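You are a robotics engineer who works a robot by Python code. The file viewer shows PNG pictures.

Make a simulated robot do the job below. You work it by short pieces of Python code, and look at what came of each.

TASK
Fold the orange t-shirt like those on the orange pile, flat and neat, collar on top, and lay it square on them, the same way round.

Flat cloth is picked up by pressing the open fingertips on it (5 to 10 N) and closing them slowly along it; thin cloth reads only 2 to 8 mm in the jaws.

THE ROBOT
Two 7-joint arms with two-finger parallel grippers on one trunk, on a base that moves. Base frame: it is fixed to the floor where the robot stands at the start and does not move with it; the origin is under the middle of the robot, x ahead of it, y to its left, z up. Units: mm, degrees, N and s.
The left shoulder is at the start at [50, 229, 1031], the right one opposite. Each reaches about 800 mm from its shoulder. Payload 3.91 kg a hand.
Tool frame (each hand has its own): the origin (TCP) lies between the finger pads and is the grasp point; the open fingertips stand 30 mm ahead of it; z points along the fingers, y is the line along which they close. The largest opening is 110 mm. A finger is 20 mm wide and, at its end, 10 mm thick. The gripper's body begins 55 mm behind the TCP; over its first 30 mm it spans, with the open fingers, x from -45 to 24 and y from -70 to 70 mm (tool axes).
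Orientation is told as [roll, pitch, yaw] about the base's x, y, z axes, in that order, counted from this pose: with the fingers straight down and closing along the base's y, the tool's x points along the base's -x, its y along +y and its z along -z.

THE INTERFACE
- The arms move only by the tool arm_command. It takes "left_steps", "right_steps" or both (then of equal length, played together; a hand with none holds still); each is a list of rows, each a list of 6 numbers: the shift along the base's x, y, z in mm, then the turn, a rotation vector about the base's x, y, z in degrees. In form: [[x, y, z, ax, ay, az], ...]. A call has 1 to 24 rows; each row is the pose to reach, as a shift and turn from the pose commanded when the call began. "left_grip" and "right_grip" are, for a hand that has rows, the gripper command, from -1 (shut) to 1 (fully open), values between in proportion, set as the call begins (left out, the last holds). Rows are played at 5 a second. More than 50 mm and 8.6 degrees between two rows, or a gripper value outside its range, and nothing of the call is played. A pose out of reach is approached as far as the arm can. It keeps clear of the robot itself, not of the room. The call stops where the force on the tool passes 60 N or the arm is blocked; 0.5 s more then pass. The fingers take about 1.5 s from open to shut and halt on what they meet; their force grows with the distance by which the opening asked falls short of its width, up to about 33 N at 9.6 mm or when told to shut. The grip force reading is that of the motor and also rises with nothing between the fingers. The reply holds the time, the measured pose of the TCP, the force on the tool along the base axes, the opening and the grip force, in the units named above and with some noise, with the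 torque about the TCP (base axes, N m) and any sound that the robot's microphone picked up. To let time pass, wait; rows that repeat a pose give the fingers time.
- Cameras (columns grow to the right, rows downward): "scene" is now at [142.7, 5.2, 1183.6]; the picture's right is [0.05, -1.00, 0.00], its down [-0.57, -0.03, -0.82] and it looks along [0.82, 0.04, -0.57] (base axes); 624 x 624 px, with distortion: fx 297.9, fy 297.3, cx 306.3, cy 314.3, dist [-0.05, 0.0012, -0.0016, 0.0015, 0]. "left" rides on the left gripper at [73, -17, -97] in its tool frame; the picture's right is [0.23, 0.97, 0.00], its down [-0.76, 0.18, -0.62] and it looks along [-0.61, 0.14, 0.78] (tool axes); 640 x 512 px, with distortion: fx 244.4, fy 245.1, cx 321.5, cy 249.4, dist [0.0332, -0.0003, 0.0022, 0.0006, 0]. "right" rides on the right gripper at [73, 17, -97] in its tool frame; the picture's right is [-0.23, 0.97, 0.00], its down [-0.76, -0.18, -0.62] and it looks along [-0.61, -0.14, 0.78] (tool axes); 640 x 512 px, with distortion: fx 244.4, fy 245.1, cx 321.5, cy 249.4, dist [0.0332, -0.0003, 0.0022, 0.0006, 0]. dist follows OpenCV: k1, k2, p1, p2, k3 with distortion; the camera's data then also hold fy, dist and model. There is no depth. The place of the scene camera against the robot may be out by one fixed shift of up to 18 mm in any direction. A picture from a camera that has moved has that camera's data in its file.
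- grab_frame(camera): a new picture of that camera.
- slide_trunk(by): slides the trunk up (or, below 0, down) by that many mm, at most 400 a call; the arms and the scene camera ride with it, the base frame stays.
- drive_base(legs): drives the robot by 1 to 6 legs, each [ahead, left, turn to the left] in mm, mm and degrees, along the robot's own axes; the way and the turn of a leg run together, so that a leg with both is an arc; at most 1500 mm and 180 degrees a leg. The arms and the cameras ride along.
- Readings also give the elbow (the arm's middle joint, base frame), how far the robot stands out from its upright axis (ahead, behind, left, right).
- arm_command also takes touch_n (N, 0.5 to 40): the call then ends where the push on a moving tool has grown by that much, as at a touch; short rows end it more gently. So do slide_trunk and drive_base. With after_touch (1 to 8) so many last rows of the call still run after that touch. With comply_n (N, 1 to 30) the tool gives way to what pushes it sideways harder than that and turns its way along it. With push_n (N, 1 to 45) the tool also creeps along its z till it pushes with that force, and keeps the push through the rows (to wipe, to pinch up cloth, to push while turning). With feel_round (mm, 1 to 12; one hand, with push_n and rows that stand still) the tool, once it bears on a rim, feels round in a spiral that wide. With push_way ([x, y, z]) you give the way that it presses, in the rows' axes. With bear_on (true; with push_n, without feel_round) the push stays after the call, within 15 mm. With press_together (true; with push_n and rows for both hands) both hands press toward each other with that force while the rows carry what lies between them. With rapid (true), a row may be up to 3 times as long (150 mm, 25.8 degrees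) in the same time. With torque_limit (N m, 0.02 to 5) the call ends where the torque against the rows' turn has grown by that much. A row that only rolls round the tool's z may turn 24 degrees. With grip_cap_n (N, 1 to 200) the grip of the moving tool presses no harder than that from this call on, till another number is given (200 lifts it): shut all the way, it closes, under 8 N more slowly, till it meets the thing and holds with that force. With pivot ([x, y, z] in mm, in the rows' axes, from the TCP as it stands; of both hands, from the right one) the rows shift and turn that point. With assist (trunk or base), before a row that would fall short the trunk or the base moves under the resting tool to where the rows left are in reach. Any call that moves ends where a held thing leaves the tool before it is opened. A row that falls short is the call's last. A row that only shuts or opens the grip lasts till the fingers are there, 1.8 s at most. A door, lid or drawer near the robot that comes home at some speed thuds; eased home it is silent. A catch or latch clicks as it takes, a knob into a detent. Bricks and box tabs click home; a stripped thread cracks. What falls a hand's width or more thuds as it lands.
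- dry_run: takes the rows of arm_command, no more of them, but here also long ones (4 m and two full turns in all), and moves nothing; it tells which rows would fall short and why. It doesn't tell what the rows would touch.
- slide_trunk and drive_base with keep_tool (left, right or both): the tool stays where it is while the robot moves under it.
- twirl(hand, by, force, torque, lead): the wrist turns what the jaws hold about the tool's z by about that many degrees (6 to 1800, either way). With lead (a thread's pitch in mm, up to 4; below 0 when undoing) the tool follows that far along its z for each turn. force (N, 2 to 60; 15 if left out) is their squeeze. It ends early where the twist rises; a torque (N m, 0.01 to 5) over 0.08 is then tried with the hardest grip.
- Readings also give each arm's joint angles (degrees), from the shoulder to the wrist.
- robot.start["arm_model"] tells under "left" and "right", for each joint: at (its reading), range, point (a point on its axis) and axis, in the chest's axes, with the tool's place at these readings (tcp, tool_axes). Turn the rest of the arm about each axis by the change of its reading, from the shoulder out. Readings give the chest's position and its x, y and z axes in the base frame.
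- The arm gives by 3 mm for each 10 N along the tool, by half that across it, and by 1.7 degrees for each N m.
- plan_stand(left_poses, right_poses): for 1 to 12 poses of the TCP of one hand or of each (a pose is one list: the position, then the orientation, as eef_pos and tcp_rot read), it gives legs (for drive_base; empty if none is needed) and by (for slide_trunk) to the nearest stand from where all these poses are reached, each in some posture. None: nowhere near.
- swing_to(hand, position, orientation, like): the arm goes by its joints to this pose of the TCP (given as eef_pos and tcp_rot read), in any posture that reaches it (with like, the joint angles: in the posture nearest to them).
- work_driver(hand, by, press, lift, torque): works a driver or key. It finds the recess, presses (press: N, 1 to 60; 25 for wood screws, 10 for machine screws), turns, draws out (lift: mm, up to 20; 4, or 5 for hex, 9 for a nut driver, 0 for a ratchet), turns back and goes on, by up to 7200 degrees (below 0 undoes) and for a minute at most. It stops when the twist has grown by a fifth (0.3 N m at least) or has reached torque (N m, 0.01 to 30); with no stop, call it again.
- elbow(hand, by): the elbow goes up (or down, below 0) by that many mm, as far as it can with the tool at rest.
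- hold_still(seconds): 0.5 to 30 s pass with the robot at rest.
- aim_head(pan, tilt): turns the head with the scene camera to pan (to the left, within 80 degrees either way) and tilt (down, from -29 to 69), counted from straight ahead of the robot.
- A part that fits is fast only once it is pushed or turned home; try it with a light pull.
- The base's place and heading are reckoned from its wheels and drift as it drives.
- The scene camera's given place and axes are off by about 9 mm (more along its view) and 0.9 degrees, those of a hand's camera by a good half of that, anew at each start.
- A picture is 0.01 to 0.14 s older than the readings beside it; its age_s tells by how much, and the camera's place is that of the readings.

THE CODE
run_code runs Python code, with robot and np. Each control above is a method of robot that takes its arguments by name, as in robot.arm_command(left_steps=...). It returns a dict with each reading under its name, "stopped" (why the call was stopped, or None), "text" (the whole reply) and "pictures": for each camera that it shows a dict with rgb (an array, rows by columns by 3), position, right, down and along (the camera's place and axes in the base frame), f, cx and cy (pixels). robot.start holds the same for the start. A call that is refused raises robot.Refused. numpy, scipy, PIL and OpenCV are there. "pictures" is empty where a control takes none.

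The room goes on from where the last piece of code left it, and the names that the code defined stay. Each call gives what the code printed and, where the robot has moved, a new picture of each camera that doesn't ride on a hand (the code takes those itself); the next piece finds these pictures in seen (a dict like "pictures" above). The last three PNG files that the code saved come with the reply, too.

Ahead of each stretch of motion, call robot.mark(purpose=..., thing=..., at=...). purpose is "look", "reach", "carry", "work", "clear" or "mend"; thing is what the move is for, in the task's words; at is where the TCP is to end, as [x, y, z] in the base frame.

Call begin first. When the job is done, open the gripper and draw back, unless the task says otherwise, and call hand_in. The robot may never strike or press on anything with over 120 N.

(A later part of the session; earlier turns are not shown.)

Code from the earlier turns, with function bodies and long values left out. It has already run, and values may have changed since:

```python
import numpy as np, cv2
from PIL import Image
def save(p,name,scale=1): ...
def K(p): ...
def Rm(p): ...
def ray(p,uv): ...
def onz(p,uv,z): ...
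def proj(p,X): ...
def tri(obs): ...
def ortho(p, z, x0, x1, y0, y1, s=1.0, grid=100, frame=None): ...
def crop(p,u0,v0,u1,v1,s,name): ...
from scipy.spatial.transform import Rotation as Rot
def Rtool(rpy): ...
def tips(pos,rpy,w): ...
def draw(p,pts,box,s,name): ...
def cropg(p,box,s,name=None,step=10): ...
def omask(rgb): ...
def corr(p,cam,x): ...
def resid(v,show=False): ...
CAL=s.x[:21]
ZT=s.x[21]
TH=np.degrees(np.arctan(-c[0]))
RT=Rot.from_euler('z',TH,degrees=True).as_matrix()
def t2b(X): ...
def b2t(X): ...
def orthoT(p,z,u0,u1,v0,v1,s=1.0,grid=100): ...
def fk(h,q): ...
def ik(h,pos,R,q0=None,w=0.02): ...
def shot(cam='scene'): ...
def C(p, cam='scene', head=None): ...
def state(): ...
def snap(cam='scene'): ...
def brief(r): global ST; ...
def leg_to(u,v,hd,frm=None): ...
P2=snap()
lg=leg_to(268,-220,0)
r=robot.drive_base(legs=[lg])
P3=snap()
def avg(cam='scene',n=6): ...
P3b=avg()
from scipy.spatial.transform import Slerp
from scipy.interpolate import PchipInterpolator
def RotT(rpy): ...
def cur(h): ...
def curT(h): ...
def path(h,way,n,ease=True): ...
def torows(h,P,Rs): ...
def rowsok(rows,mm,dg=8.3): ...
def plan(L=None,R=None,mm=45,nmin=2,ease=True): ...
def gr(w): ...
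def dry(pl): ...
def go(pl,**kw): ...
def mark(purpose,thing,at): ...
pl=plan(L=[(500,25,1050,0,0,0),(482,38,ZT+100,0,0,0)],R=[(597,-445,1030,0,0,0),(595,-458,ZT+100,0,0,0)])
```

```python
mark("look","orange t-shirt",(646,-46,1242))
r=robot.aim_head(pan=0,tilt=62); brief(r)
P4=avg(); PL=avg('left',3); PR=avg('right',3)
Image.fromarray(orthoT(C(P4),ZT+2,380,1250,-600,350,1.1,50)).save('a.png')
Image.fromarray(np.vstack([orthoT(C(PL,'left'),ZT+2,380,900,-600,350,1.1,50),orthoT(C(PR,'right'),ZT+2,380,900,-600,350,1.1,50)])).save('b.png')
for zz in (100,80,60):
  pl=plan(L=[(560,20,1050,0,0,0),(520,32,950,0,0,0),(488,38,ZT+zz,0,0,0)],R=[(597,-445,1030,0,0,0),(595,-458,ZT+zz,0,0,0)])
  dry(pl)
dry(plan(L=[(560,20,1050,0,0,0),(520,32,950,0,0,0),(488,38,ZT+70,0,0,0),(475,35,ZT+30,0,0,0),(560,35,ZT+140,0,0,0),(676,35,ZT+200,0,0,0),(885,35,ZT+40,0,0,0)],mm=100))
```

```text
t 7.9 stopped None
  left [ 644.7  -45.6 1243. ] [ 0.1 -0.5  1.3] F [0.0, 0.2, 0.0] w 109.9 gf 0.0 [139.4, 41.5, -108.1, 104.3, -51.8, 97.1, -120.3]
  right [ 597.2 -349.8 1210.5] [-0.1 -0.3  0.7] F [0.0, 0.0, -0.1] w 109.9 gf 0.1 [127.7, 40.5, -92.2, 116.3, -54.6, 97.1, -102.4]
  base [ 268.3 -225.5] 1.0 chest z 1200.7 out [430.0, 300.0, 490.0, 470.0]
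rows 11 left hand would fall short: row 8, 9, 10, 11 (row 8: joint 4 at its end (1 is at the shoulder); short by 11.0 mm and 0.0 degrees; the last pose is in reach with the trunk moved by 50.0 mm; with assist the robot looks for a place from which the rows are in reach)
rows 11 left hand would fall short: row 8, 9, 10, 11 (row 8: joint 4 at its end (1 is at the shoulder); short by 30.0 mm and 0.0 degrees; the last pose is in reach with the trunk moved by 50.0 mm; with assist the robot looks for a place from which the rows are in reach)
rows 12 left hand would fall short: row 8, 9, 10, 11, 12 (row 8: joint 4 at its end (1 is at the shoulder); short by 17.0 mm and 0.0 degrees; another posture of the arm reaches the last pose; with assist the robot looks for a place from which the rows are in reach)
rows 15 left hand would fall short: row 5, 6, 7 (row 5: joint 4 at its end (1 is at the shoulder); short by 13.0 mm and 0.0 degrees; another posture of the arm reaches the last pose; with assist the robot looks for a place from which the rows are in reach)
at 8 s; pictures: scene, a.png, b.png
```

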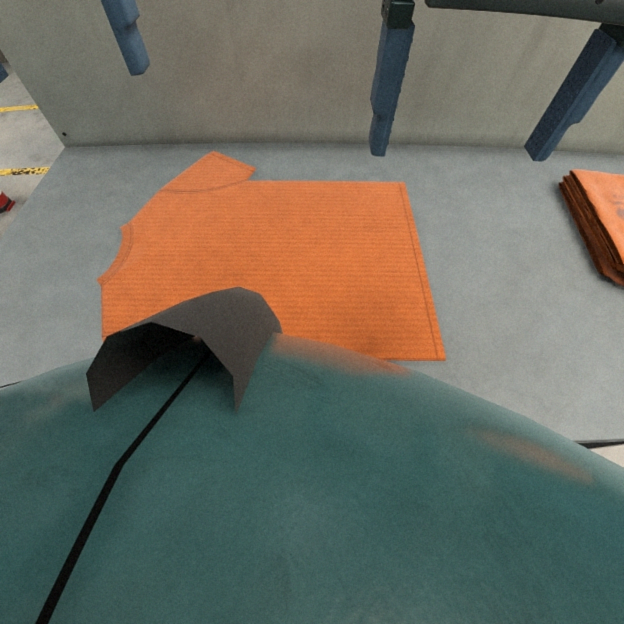

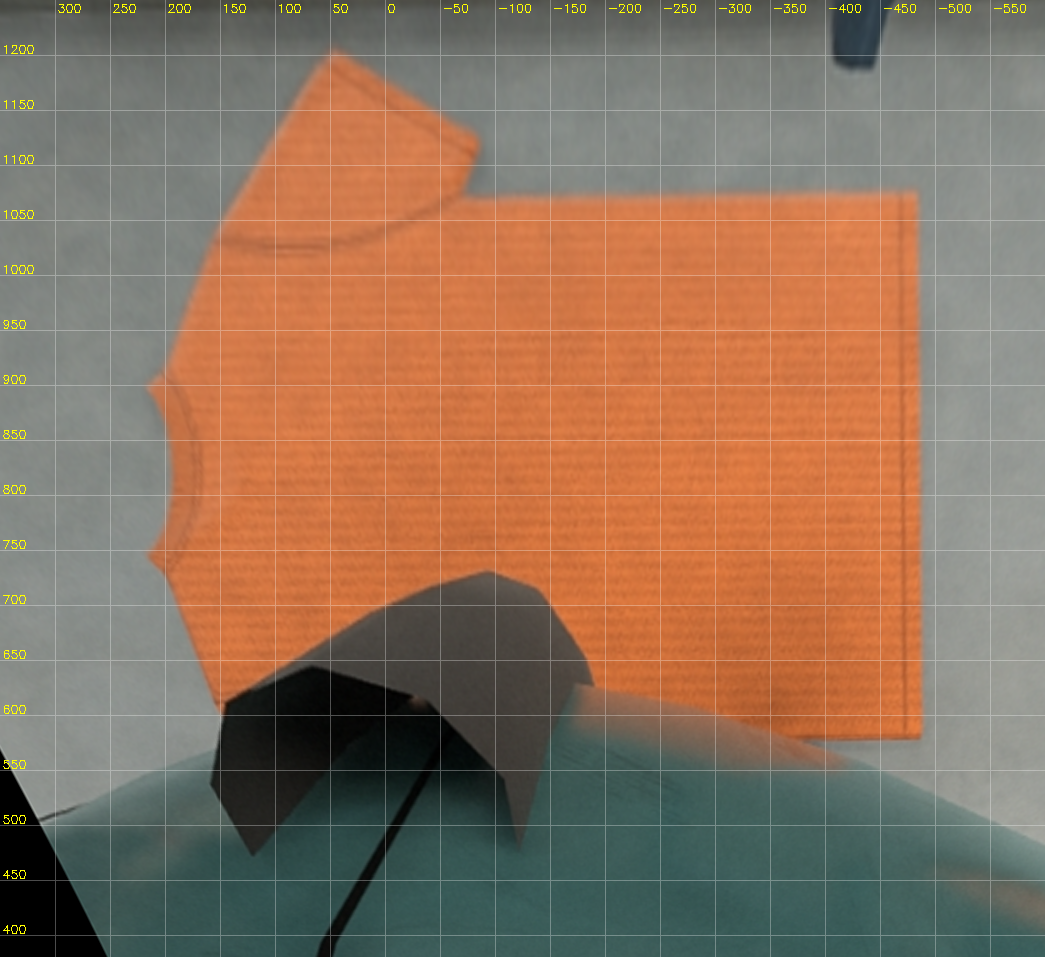

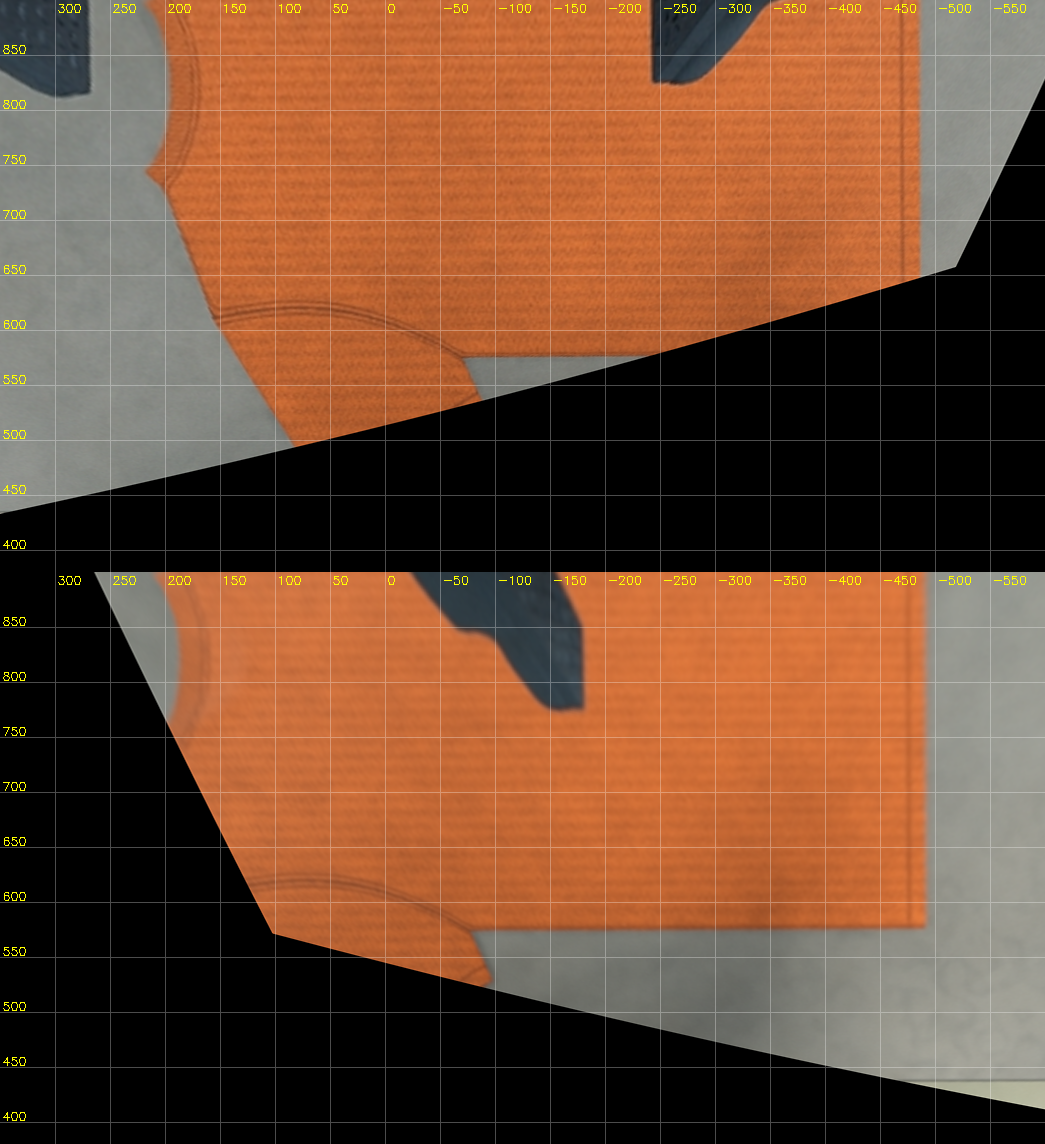

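```python
mark("reach","orange t-shirt: near sleeve and hem corner",(480,40,ZT+30))
r=robot.slide_trunk(by=35); brief(r)
pl=plan(L=[(580,15,1070,0,0,0),(530,34,950,0,0,0),(495,40,ZT+75,0,0,0)],R=[(597,-440,1040,0,0,0),(596,-455,ZT+75,0,0,0)])
d=dry(pl)
dry(plan(L=[(580,15,1070,0,0,0),(530,34,950,0,0,0),(495,40,ZT+75,0,0,0),(480,40,ZT+50,0,0,0),(480,40,ZT+30,0,0,0),(560,40,ZT+140,0,0,0),(676,40,ZT+200,0,0,0),(885,40,ZT+45,0,0,0)],mm=65))
if 'short' not in d['text']:
    go(pl,left_grip=gr(42),right_grip=gr(42))
    PL=avg('left',3); PR=avg('right',3)
    Image.fromarray(np.hstack([PL['rgb'],PR['rgb']])).save('a.png')
    Image.fromarray(np.hstack([orthoT(C(PL,'left'),ZT+2,400,680,-100,180,2.2,20),orthoT(C(PR,'right'),ZT+2,500,780,-600,-320,2.2,20)])).save('b.png')
```

```text
t 9.0 stopped None
  left [ 644.4  -45.6 1277.9] [ 0.1 -0.5  1.3] F [-0.1, 0.0, 0.2] w 109.9 gf 0.1 [139.5, 41.5, -108.2, 104.4, -51.8, 97.0, -120.3]
  right [ 597.3 -349.6 1244.6] [-0.1 -0.3  0.7] F [0.1, 0.1, 0.1] w 109.9 gf 0.1 [127.5, 40.5, -92.0, 116.4, -54.7, 97.1, -102.3]
  base [ 268.3 -225.5] 1.0 chest z 1235.8 out [430.0, 300.0, 490.0, 470.0]
rows 12 every row is in reach
Traceback (most recent call last):
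  File "code15", line 6, in <module>
    dry(plan(L=[(580,15,1070,0,0,0),(530,34,950,0,0,0),(495,40,ZT+75,0,0,0),(480,40,ZT+50,0,0,0),(480,40,ZT+30,0,0,0),(560,40,ZT+140,0,0,0),(676,40,ZT+200,0,0,0),(885,40,ZT+45,0,0,0)],mm=65))
    ~~~^^^^^^^^^^^^^^^^^^^^^^^^^^^^^^^^^^^^^^^^^^^^^^^^^^^^^^^^^^^^^^^^^^^^^^^^^^^^^^^^^^^^^^^^^^^^^^^^^^^^^^^^^^^^^^^^^^^^^^^^^^^^^^^^^^^^^^^^^^^^^^^^^^^^^^^^^^^^^^^^^^^^^^^^^^^^^^^^^^^^^^^^
  File "code13", line 30, in dry
    r=robot.dry_run(**pl); print('rows',len(next(iter(pl.values()))),r['text']); return r
Refused: the rows must be a list of 1 to 24 entries
at 9 s; pictures: scene
```

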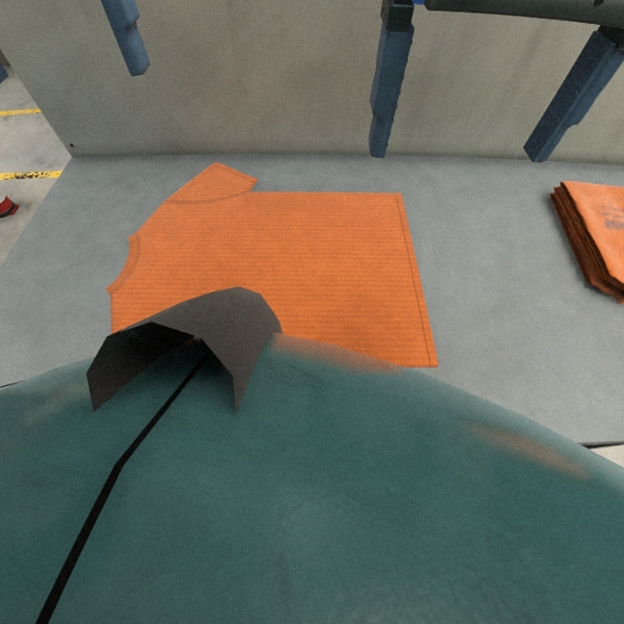

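```python
dry(plan(L=[(580,15,1070,0,0,0),(530,34,950,0,0,0),(495,40,ZT+75,0,0,0),(480,40,ZT+50,0,0,0),(480,40,ZT+30,0,0,0),(560,40,ZT+140,0,0,0),(676,40,ZT+200,0,0,0),(885,40,ZT+45,0,0,0)],mm=85))
go(pl,left_grip=gr(42),right_grip=gr(42))
PL=avg('left',3); PR=avg('right',3)
Image.fromarray(np.hstack([PL['rgb'],PR['rgb']])).save('a.png')
Image.fromarray(np.hstack([orthoT(C(PL,'left'),ZT+2,400,680,-100,180,2.2,20),orthoT(C(PR,'right'),ZT+2,500,780,-600,-320,2.2,20)])).save('b.png')
```

```text
rows 18 every row is in reach
t 12.7 stopped None
  left [495.9  39.8 877.7] [-0.2 -0.2  0.2] F [0.1, 0.0, 0.0] w 41.6 gf 0.0 [81.0, 72.0, -126.3, 139.5, -128.9, 64.8, -103.4]
  right [ 595.7 -454.7  878.2] [-0.1  0.  -0. ] F [-0.1, 0.0, -0.1] w 41.6 gf 0.0 [86.1, 57.4, -121.8, 124.1, -113.3, 63.1, -106.2]
  base [ 268.3 -225.5] 1.0 chest z 1234.4 out [370.0, 300.0, 580.0, 550.0]
at 13 s; pictures: scene, a.png, b.png
```

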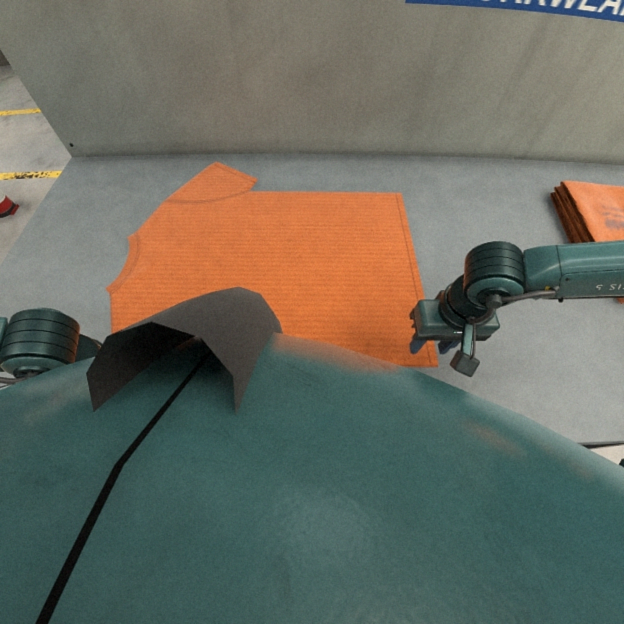

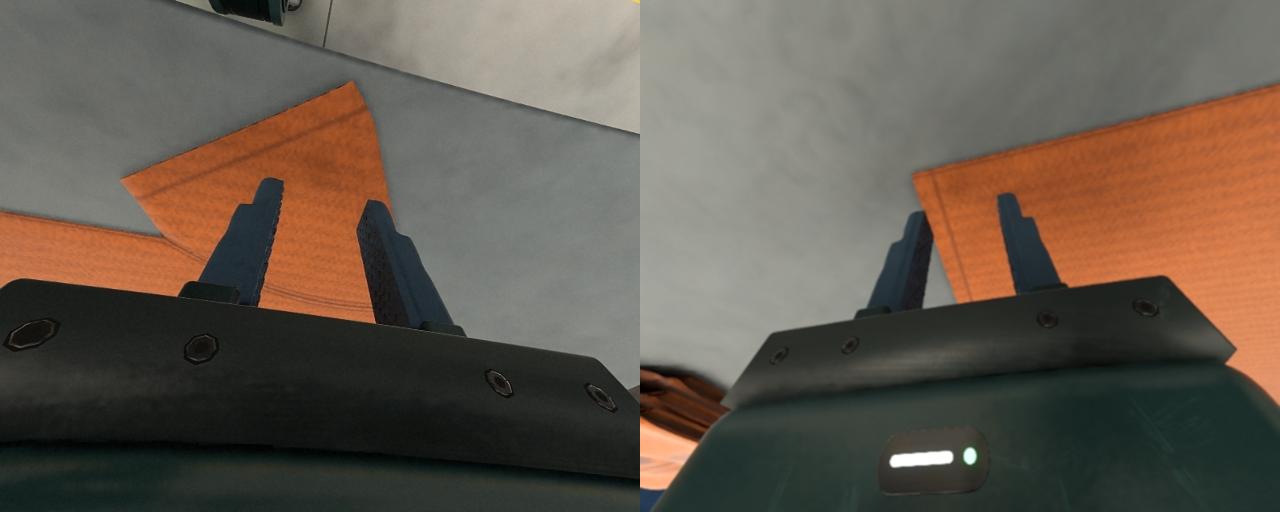

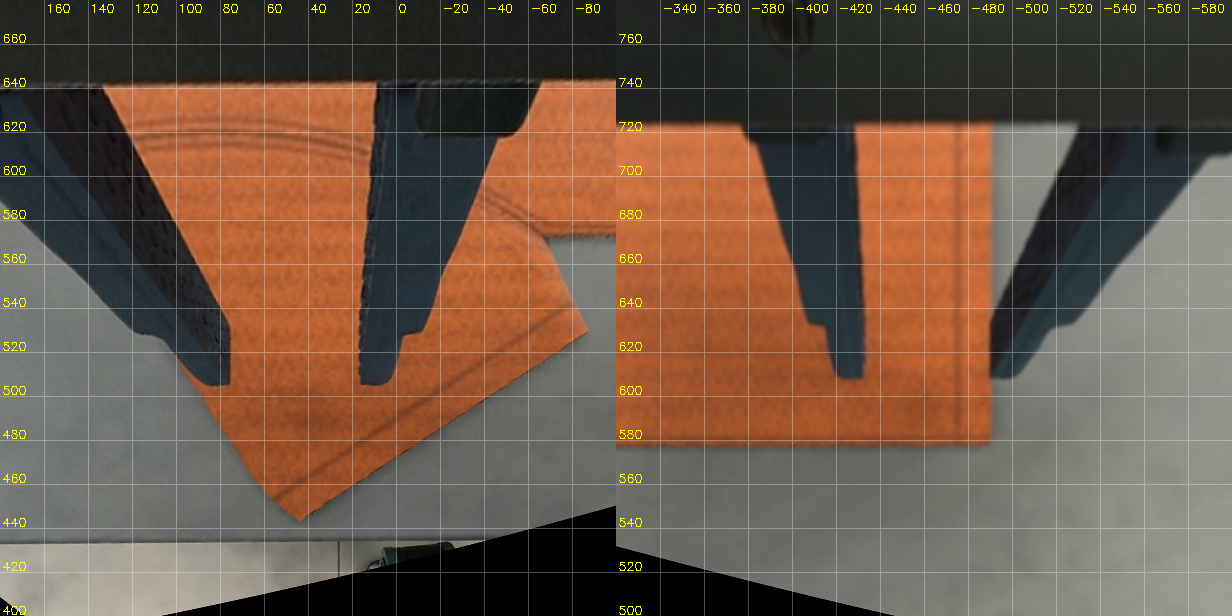

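```python
def still(n,hands=('left','right')): return {h+'_steps':[[0]*6]*n for h in hands}
def hands(sc=1,name='a.png'):
    global PL,PR
    PL=avg('left',2); PR=avg('right',2)
    Image.fromarray(np.hstack([PL['rgb'],PR['rgb']])).save(name)
go(plan(L=[(481,38,ZT+55,0,0,0),(480,38,ZT+39,0,0,0)],R=[(593,-457,ZT+55,0,0,0),(593,-457,ZT+39,0,0,0)],mm=20))
r=go(still(5),push_n=7); print(r['text'])
hands()
```

```text
t 13.8 stopped None
  left [479.7  38.2 841.1] [0.3 0.3 0.1] F [0.0, 0.0, 0.3] w 41.6 gf 0.0 [68.6, 69.5, -122.3, 135.8, -137.0, 63.2, -100.2]
  right [ 592.9 -456.9  841.5] [-0.2  0.  -0. ] F [-0.1, 0.1, 0.1] w 41.6 gf 0.1 [80.9, 55.1, -123.2, 119.7, -118.0, 58.9, -104.9]
  base [ 268.3 -225.5] 1.0 chest z 1236.1 out [360.0, 300.0, 580.0, 540.0]
t 15.1 stopped None
  left [479.8  38.2 833.1] [0.3 0.2 0.1] F [-0.5, 1.4, 8.9] w 41.6 gf 0.0 [67.5, 68.6, -122.4, 134.5, -138.0, 62.3, -99.7]
  right [ 593.4 -457.3  835.5] [-0.4 -0.2 -0. ] F [-0.6, -0.4, 6.0] w 41.6 gf 0.4 [80.0, 54.5, -123.3, 118.8, -118.8, 58.4, -104.5]
  base [ 268.3 -225.5] 1.0 chest z 1236.3 out [360.0, 300.0, 580.0, 540.0]
time_s: 15.1
left_eef_pos: [456.0, 154.1, 833.1]
left_tcp_rot: [0.3, 0.2, 14.2]
left_ft_force: [-0.5, 1.4, 8.9]
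left_mean force: [0.04, 0.23, 1.61]
left_torque: [-0.03, -0.01, 0.02]
left_width: 41.6
left_gripper_force: 0.0
left_joint angles: [67.5, 68.6, -122.4, 134.5, -138.0, 62.3, -99.7]
left_elbow: [341.1, 384.1, 1176.9]
right_eef_pos: [687.1, -298.7, 835.5]
right_tcp_rot: [-0.4, -0.2, 14.1]
right_ft_force: [-0.6, -0.4, 6.0]
right_mean force: [-0.12, -0.2, 2.91]
right_torque: [-0.12, -0.07, -0.02]
right_width: 41.6
right_gripper_force: 0.4
right_joint angles: [80.0, 54.5, -123.3, 118.8, -118.8, 58.4, -104.5]
right_elbow: [667.1, -547.0, 1192.0]
left joints allow a turn about the tool's z of: [80.0, -280.0]
right joints allow a turn about the tool's z of: [290.0, -70.0]
trunk travel left (down, up): [-455.0, 48.0]
robot x, y, heading: [315.2, -153.2, 15.1]
stands out: [360.0, 300.0, 580.0, 540.0]
chest position: [313.6, -153.2, 1236.3]
chest axes: [[0.966, 0.2585, 0.0007], [-0.2585, 0.966, -0.0001], [-0.0007, -0.0001, 1.0]]
head pan, tilt: [0.0, 61.9]
at 15 s; pictures: scene, a.png
```

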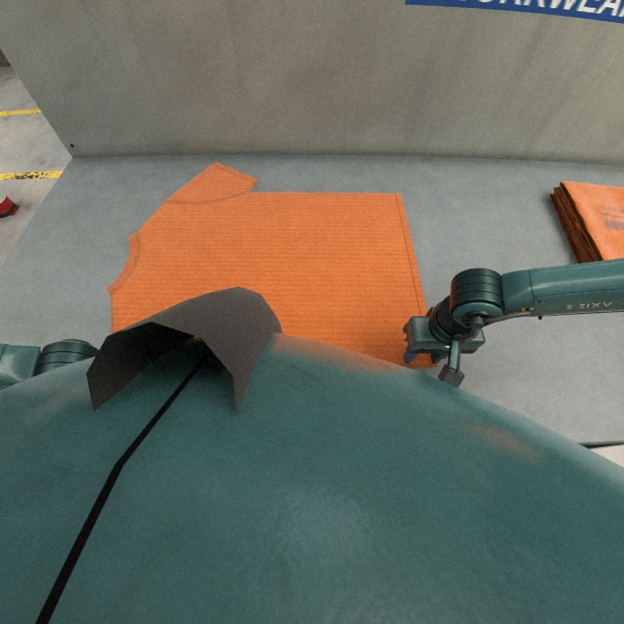

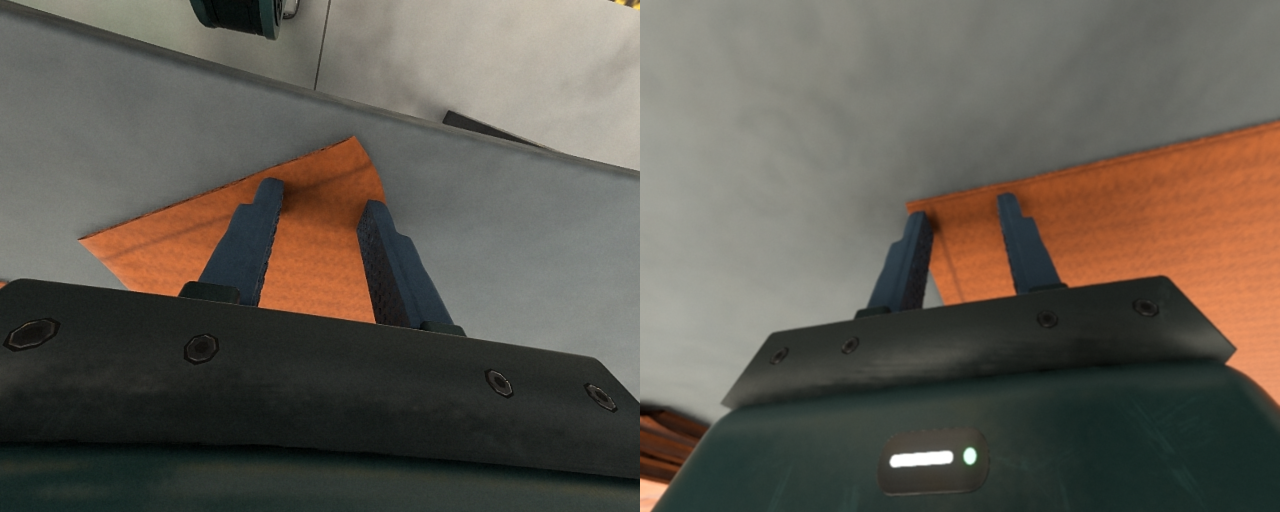

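```python
r=go(still(7),push_n=7,left_grip=-1,right_grip=-1,grip_cap_n=32)
hands()
```

```text
t 21.6 stopped None
  left [480.2  37.7 833.3] [ 0.2  0.  -0.1] F [0.5, -0.9, 4.8] w 4.6 gf 4.1 [67.3, 68.7, -122.2, 134.6, -138.2, 62.3, -99.8]
  right [ 593.6 -457.2  835.5] [ 0.2 -0.2 -0. ] F [0.6, -1.0, 7.7] w 4.6 gf 20.1 [79.9, 54.8, -123.1, 118.8, -118.7, 57.9, -105.0]
  base [ 268.3 -225.5] 1.0 chest z 1236.1 out [370.0, 300.0, 580.0, 540.0]
at 22 s; pictures: scene, a.png
```

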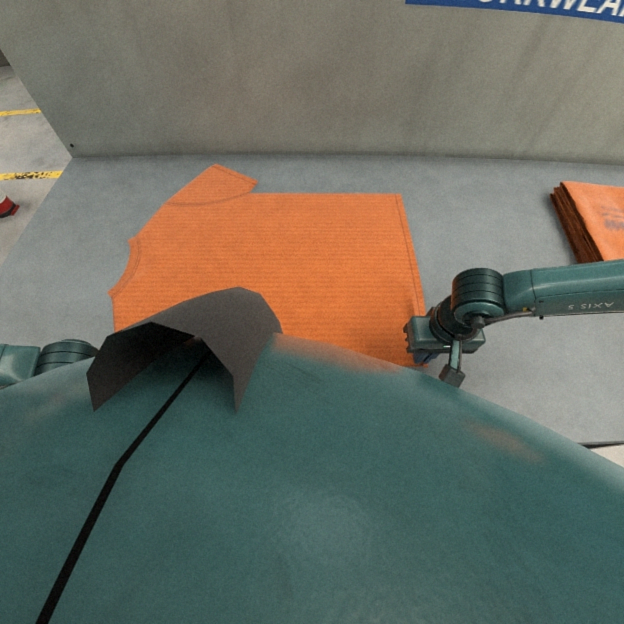

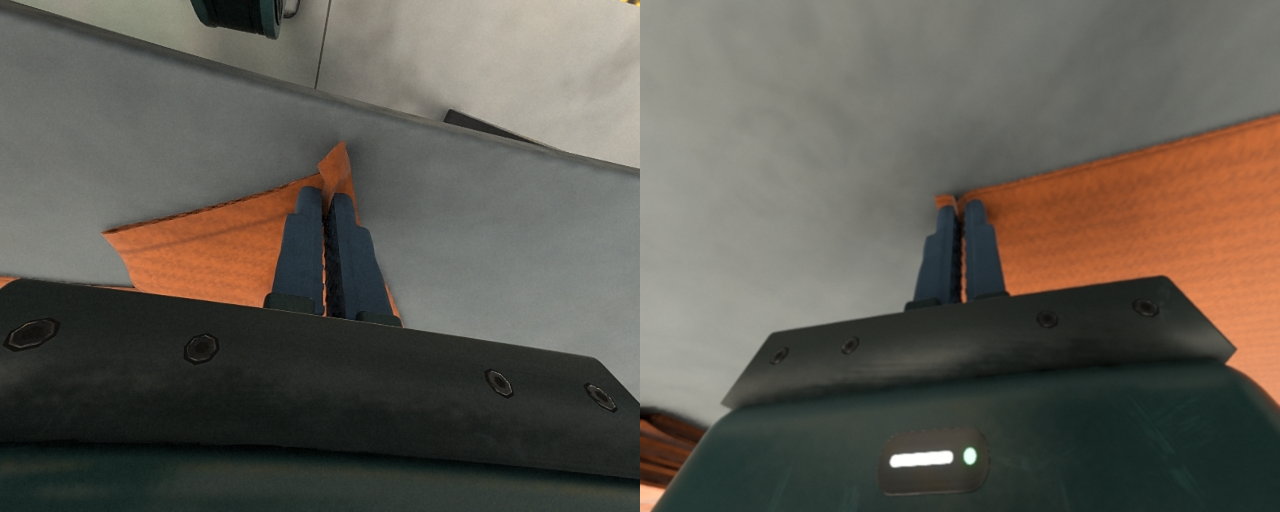

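```python
P5=avg()
Image.fromarray(orthoT(C(P5),ZT+2,550,1250,-600,350,1.1,50)).save('a.png')
ZL,ZR=833.3,835.5
def arc(u0,u1,v0,v1,z0,z1,H,p0=0,p1=0,n=8,yaw=0):
    out=[]
    for i in range(1,n+1):
        a=np.pi*i/n; t=(1-np.cos(a))/2; t=0.7*t+0.3*i/n
        out.append((u0+(u1-u0)*t,v0+(v1-v0)*min(1,2.5*t),z0+(z1-z0)*t+H*np.sin(a),0,p0+(p1-p0)*t,yaw))
    return out
Lw=arc(480,872,38,32,ZL,ZL+30,140); Rw=arc(593,764,-457,-443,ZR,ZR+20,58,0,15)
print(np.array(Lw),np.array(Rw))
pl=plan(L=Lw,R=Rw,mm=30); dry(pl)
```

```text
[[505.14  37.04 888.8    0.     0.     0.  ]
 [549.58  35.34 937.62   0.     0.     0.  ]
 [608.8   33.07 972.5    0.     0.     0.  ]
 [676.    32.   988.3    0.     0.     0.  ]
 [743.2   32.   982.79   0.     0.     0.  ]
 [802.42  32.   956.97   0.     0.     0.  ]
 [846.86  32.   914.95   0.     0.     0.  ]
 [872.    32.   863.3    0.     0.     0.  ]] [[ 603.97 -454.76  858.98    0.      0.96    0.  ]
 [ 623.35 -450.79  880.06    0.      2.66    0.  ]
 [ 649.18 -445.5   895.66    0.      4.93    0.  ]
 [ 678.5  -443.    903.5     0.      7.5     0.  ]
 [ 707.82 -443.    902.51    0.     10.07    0.  ]
 [ 733.65 -443.    892.96    0.     12.34    0.  ]
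 [ 753.03 -443.    876.41    0.     14.04    0.  ]
 [ 764.   -443.    855.5     0.     15.      0.  ]]
rows 22 every row is in reach
at 22 s; pictures: scene, a.png
```

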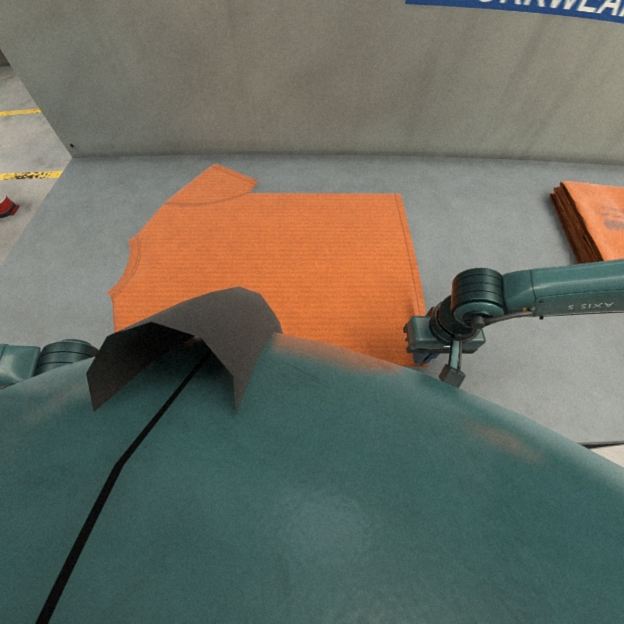

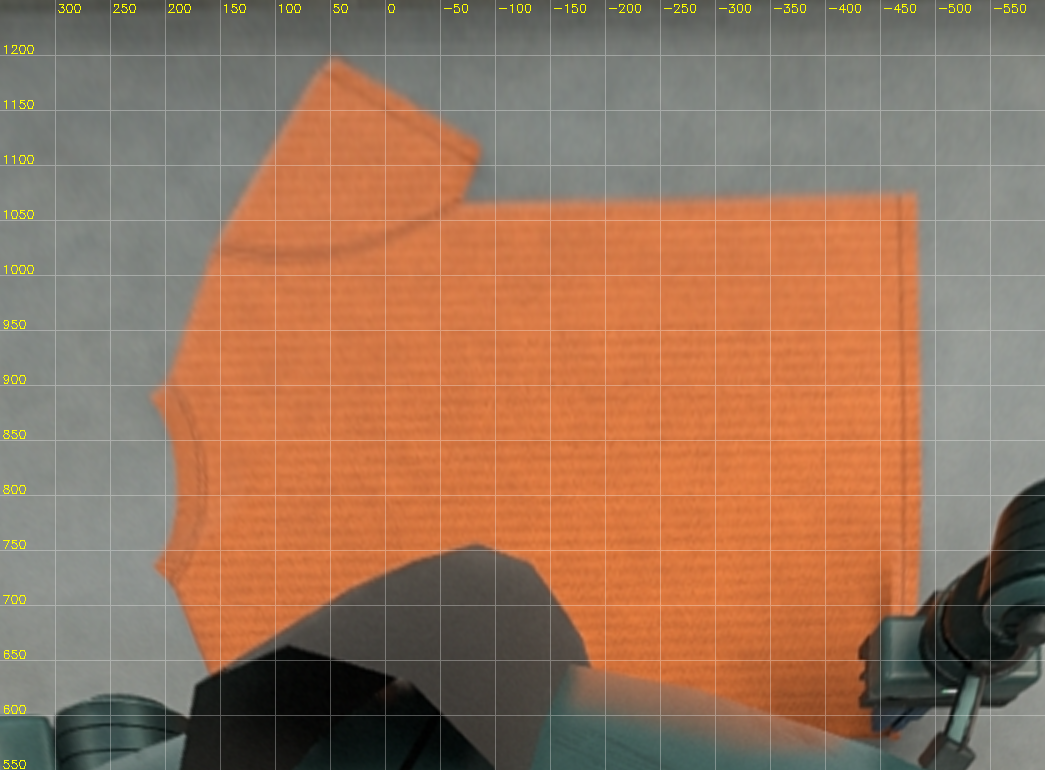

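```python
def arcT(s0,s1,z0,z1,H,p0=0,p1=0,n=8,yaw=0,i0=1,i1=None):
    # s0,s1: (u,v) of the fingertips; z of the fingertips; returns TCP poses
    out=[]
    for i in range(i0,(i1 or n)+1):
        a=np.pi*i/n; t=(1-np.cos(a))/2; t=0.7*t+0.3*i/n
        rpy=(0,p0+(p1-p0)*t,yaw)
        tip=np.array([s0[0]+(s1[0]-s0[0])*t,s0[1]+(s1[1]-s0[1])*min(1,2.5*t),z0+(z1-z0)*t+H*np.sin(a)])
        out.append(tuple(tip-30*Rtool(rpy)[:,2])+rpy)
    return out
Lw=arcT((480,38),(862,32),ZL-30,ZL-5,145,0,0,i1=6); Rw=arcT((593,-457),(762,-443),ZR-30,ZR-10,58,0,30,i1=6)
pl=plan(L=Lw,R=Rw,mm=28); d=dry(pl)
mark("work","orange t-shirt: fold the near side in",Lw[-1])
if 'short' not in d['text']:
    go(pl); hands(); P6=avg(); cropg(P6,(60,130,500,380),3,'b.png')
```

```text
rows 18 every row is in reach
t 25.9 stopped None
  left [794.   32.4 954. ] [ 0.  0. -0.] F [-0.1, 0.0, -0.1] w 3.0 gf 32.8 [87.0, 41.6, -102.2, 81.1, -90.0, 75.6, -141.2]
  right [ 743.2 -442.8  887.3] [ 0.2 24.6  0.2] F [0.0, -0.1, -0.2] w 3.6 gf 32.6 [82.3, 30.6, -111.8, 66.8, -71.1, 84.0, -147.0]
  base [ 268.3 -225.5] 1.0 chest z 1235.3 out [610.0, 300.0, 490.0, 440.0]
at 27 s; pictures: scene, a.png, b.png
```

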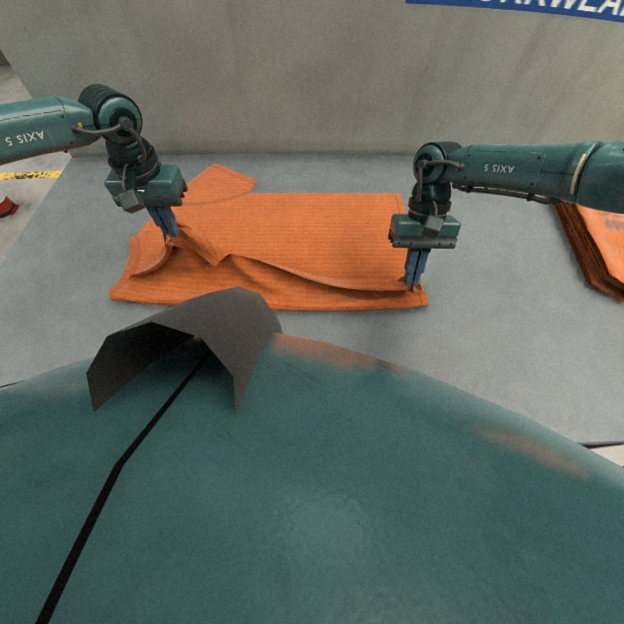

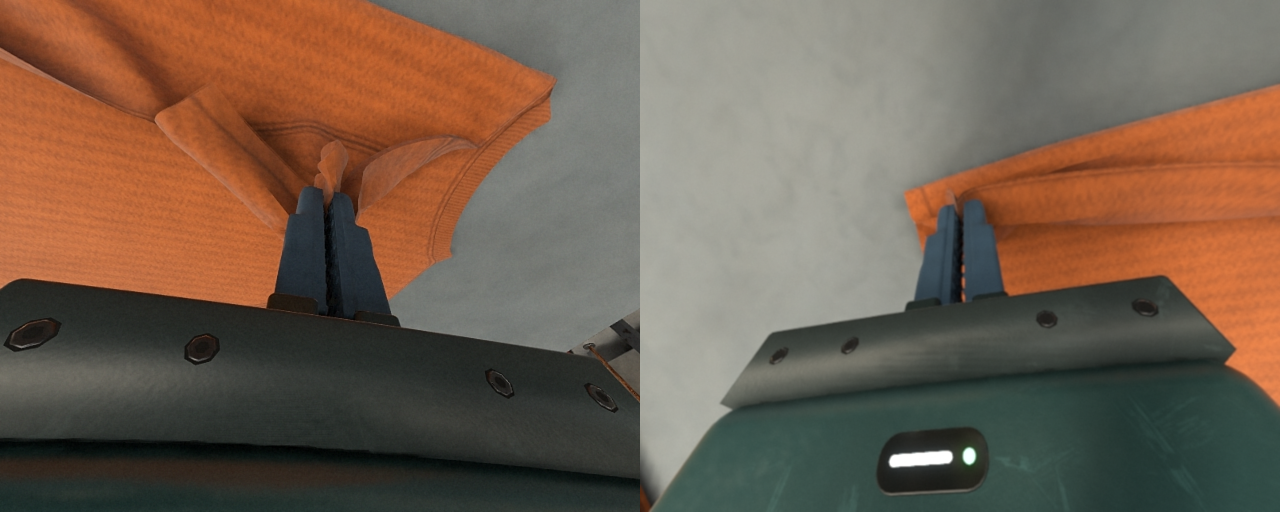

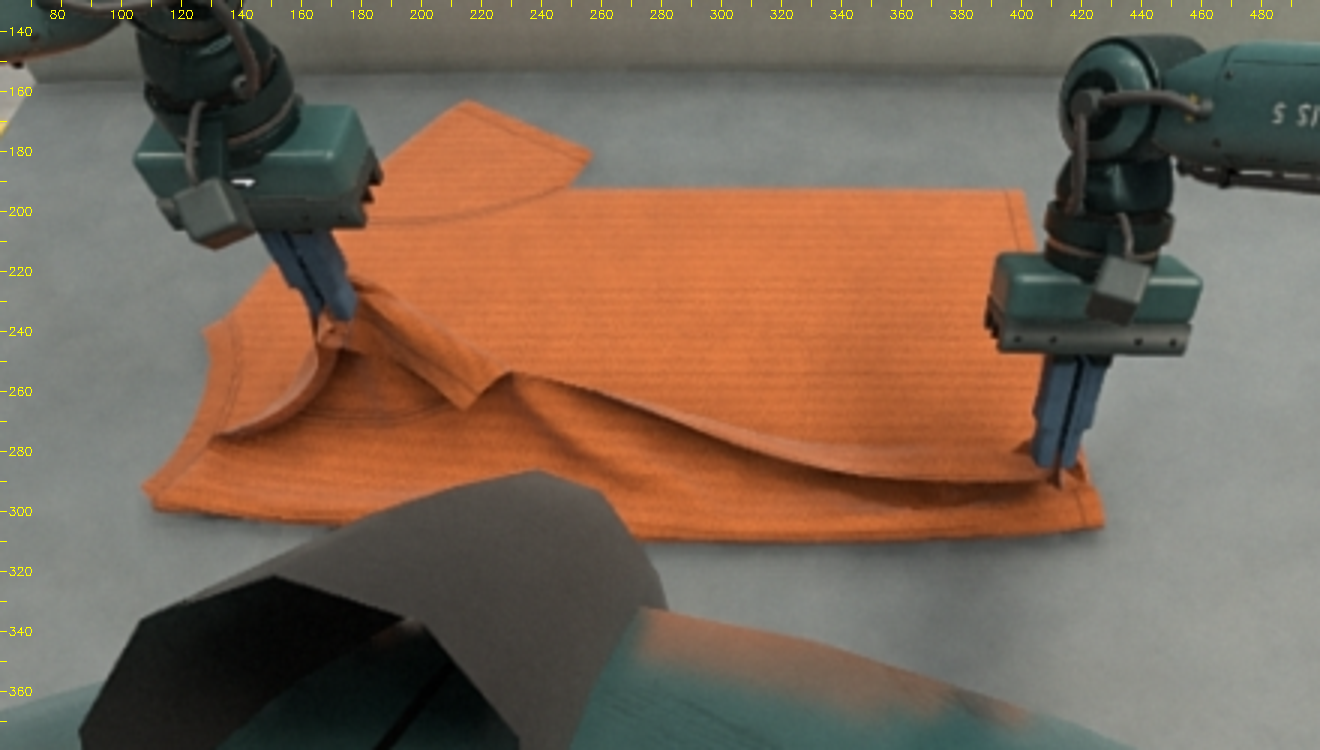

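```python
Image.fromarray(orthoT(C(P6),ZT+5,600,1250,-600,350,1.2,50)).save('a.png')
Image.fromarray(np.hstack([orthoT(C(PL,'left'),ZT+5,620,940,-150,250,1.8,20),orthoT(C(PR,'right'),ZT+5,620,940,-560,-240,1.8,20)])).save('b.png')
Image.fromarray(np.hstack([cropg(PL,(130,50,490,300),2),cropg(PR,(240,110,480,276),3)[:500] if False else cropg(PR,(240,50,600,300),2)])).save('c.png')
```

```text
at 27 s; pictures: a.png, b.png, c.png
```

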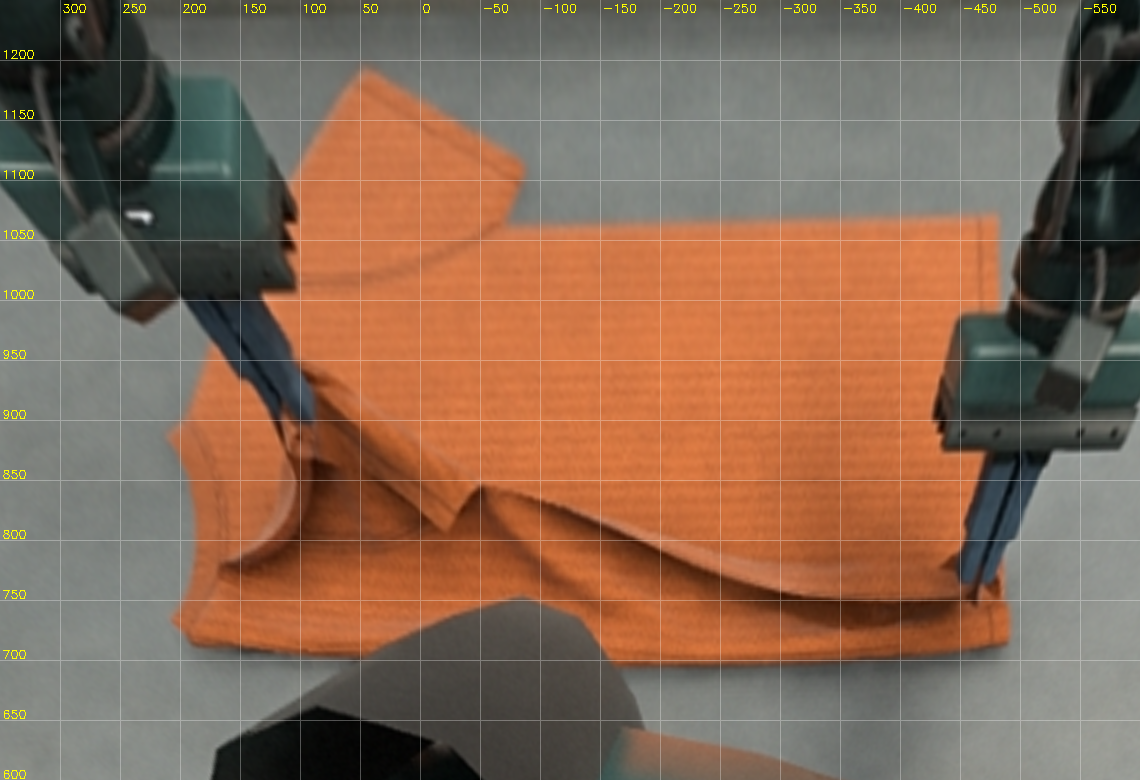

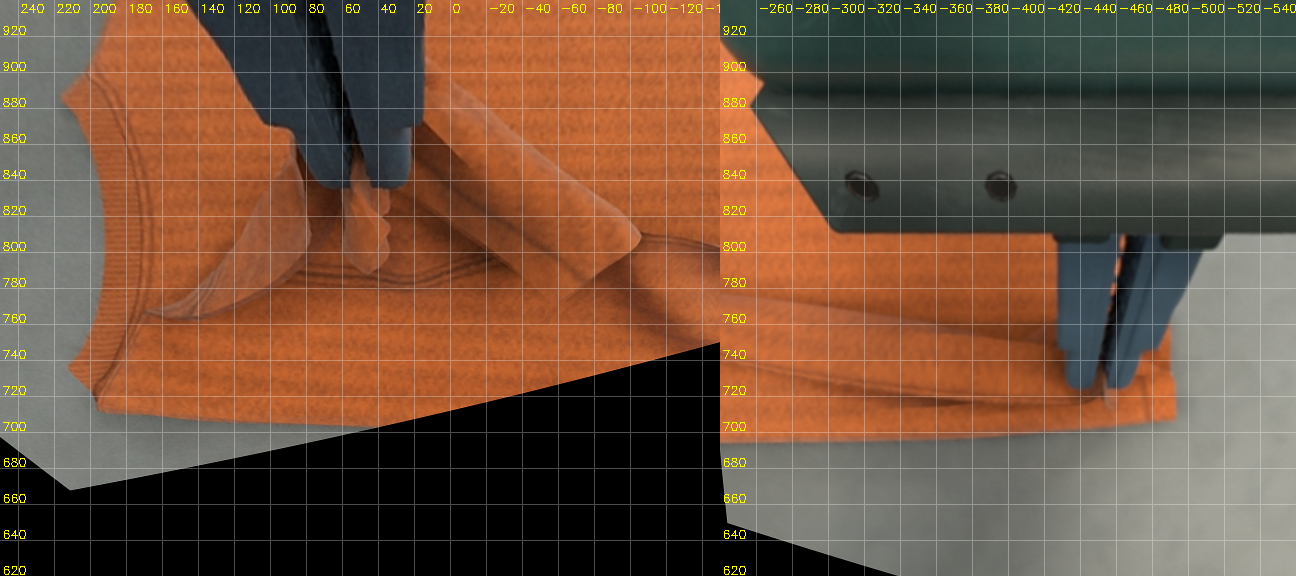

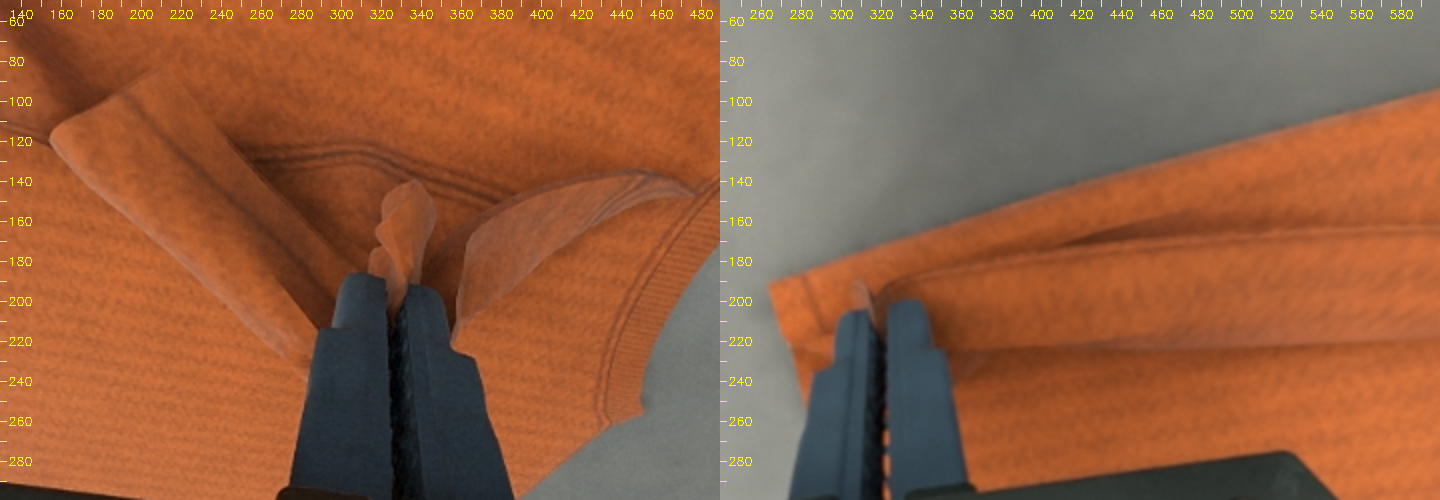

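```python
def tipw(u,v,z,roll=0,pitch=0,yaw=0,z0=803.5):
    rpy=(roll,pitch,yaw); return tuple(np.array([u,v,z0+z])-30*Rtool(rpy)[:,2])+rpy
def sync(Lw,Rw,per):
    """both hands pass their waypoints together; per: rows for each leg"""
    out={}
    for h,way in (('left',Lw),('right',Rw)):
        if way is None: continue
        p0,R_=cur(h)
        P=np.array([p0]+[t2b(w[:3]) for w in way]); Rs=Rot.concatenate([R_]+[RotT(w[3:6]) for w in way])
        s=np.r_[0,np.cumsum(per)].astype(float); t=np.arange(1,s[-1]+1)
        out[h+'_steps']=torows(h,PchipInterpolator(s,P)(t),Slerp(s,Rs)(t)).round(2).tolist()
    print('rows ok',[rowsok(np.array(r),49.5) for r in out.values()])
    return out
Lw=[tipw(750,32,168),tipw(700,32,200),tipw(645,32,165),tipw(700,32,135),tipw(775,32,60)]
Rw=[tipw(712,-443,77,0,25,0,805.5),tipw(690,-443,88,0,25,0,805.5),tipw(660,-443,66,0,25,0,805.5),tipw(686,-443,57,0,28,0,805.5),tipw(714,-443,30,0,32,0,805.5)]
pl=sync(Lw,Rw,[3,3,4,4,5]); d=dry(pl)
mark("mend","orange t-shirt: set the near fold on its line",Lw[-1])
def views(zs=5):
    global PS
    hands(); PS=avg()
    Image.fromarray(orthoT(C(PS),ZT+zs,560,1250,-600,350,1.2,50)).save('b.png')
if 'short' not in d['text']:
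    go(pl); views()
```

```text
rows ok [np.True_, np.True_]
rows 19 every row is in reach
t 31.2 stopped None
  left [774.6  32.1 893.4] [ 0.   0.1 -0. ] F [-0.2, 0.1, -0.2] w 3.0 gf 33.3 [81.0, 41.7, -104.6, 81.9, -94.0, 68.8, -139.1]
  right [ 730.5 -443.   861.1] [-0.3 32.1 -0.3] F [0.1, -0.1, -0.1] w 3.6 gf 33.2 [77.2, 26.3, -111.5, 57.6, -68.5, 88.8, -151.2]
  base [ 268.3 -225.5] 1.0 chest z 1236.5 out [620.0, 300.0, 490.0, 420.0]
at 31 s; pictures: scene, a.png, b.png
```

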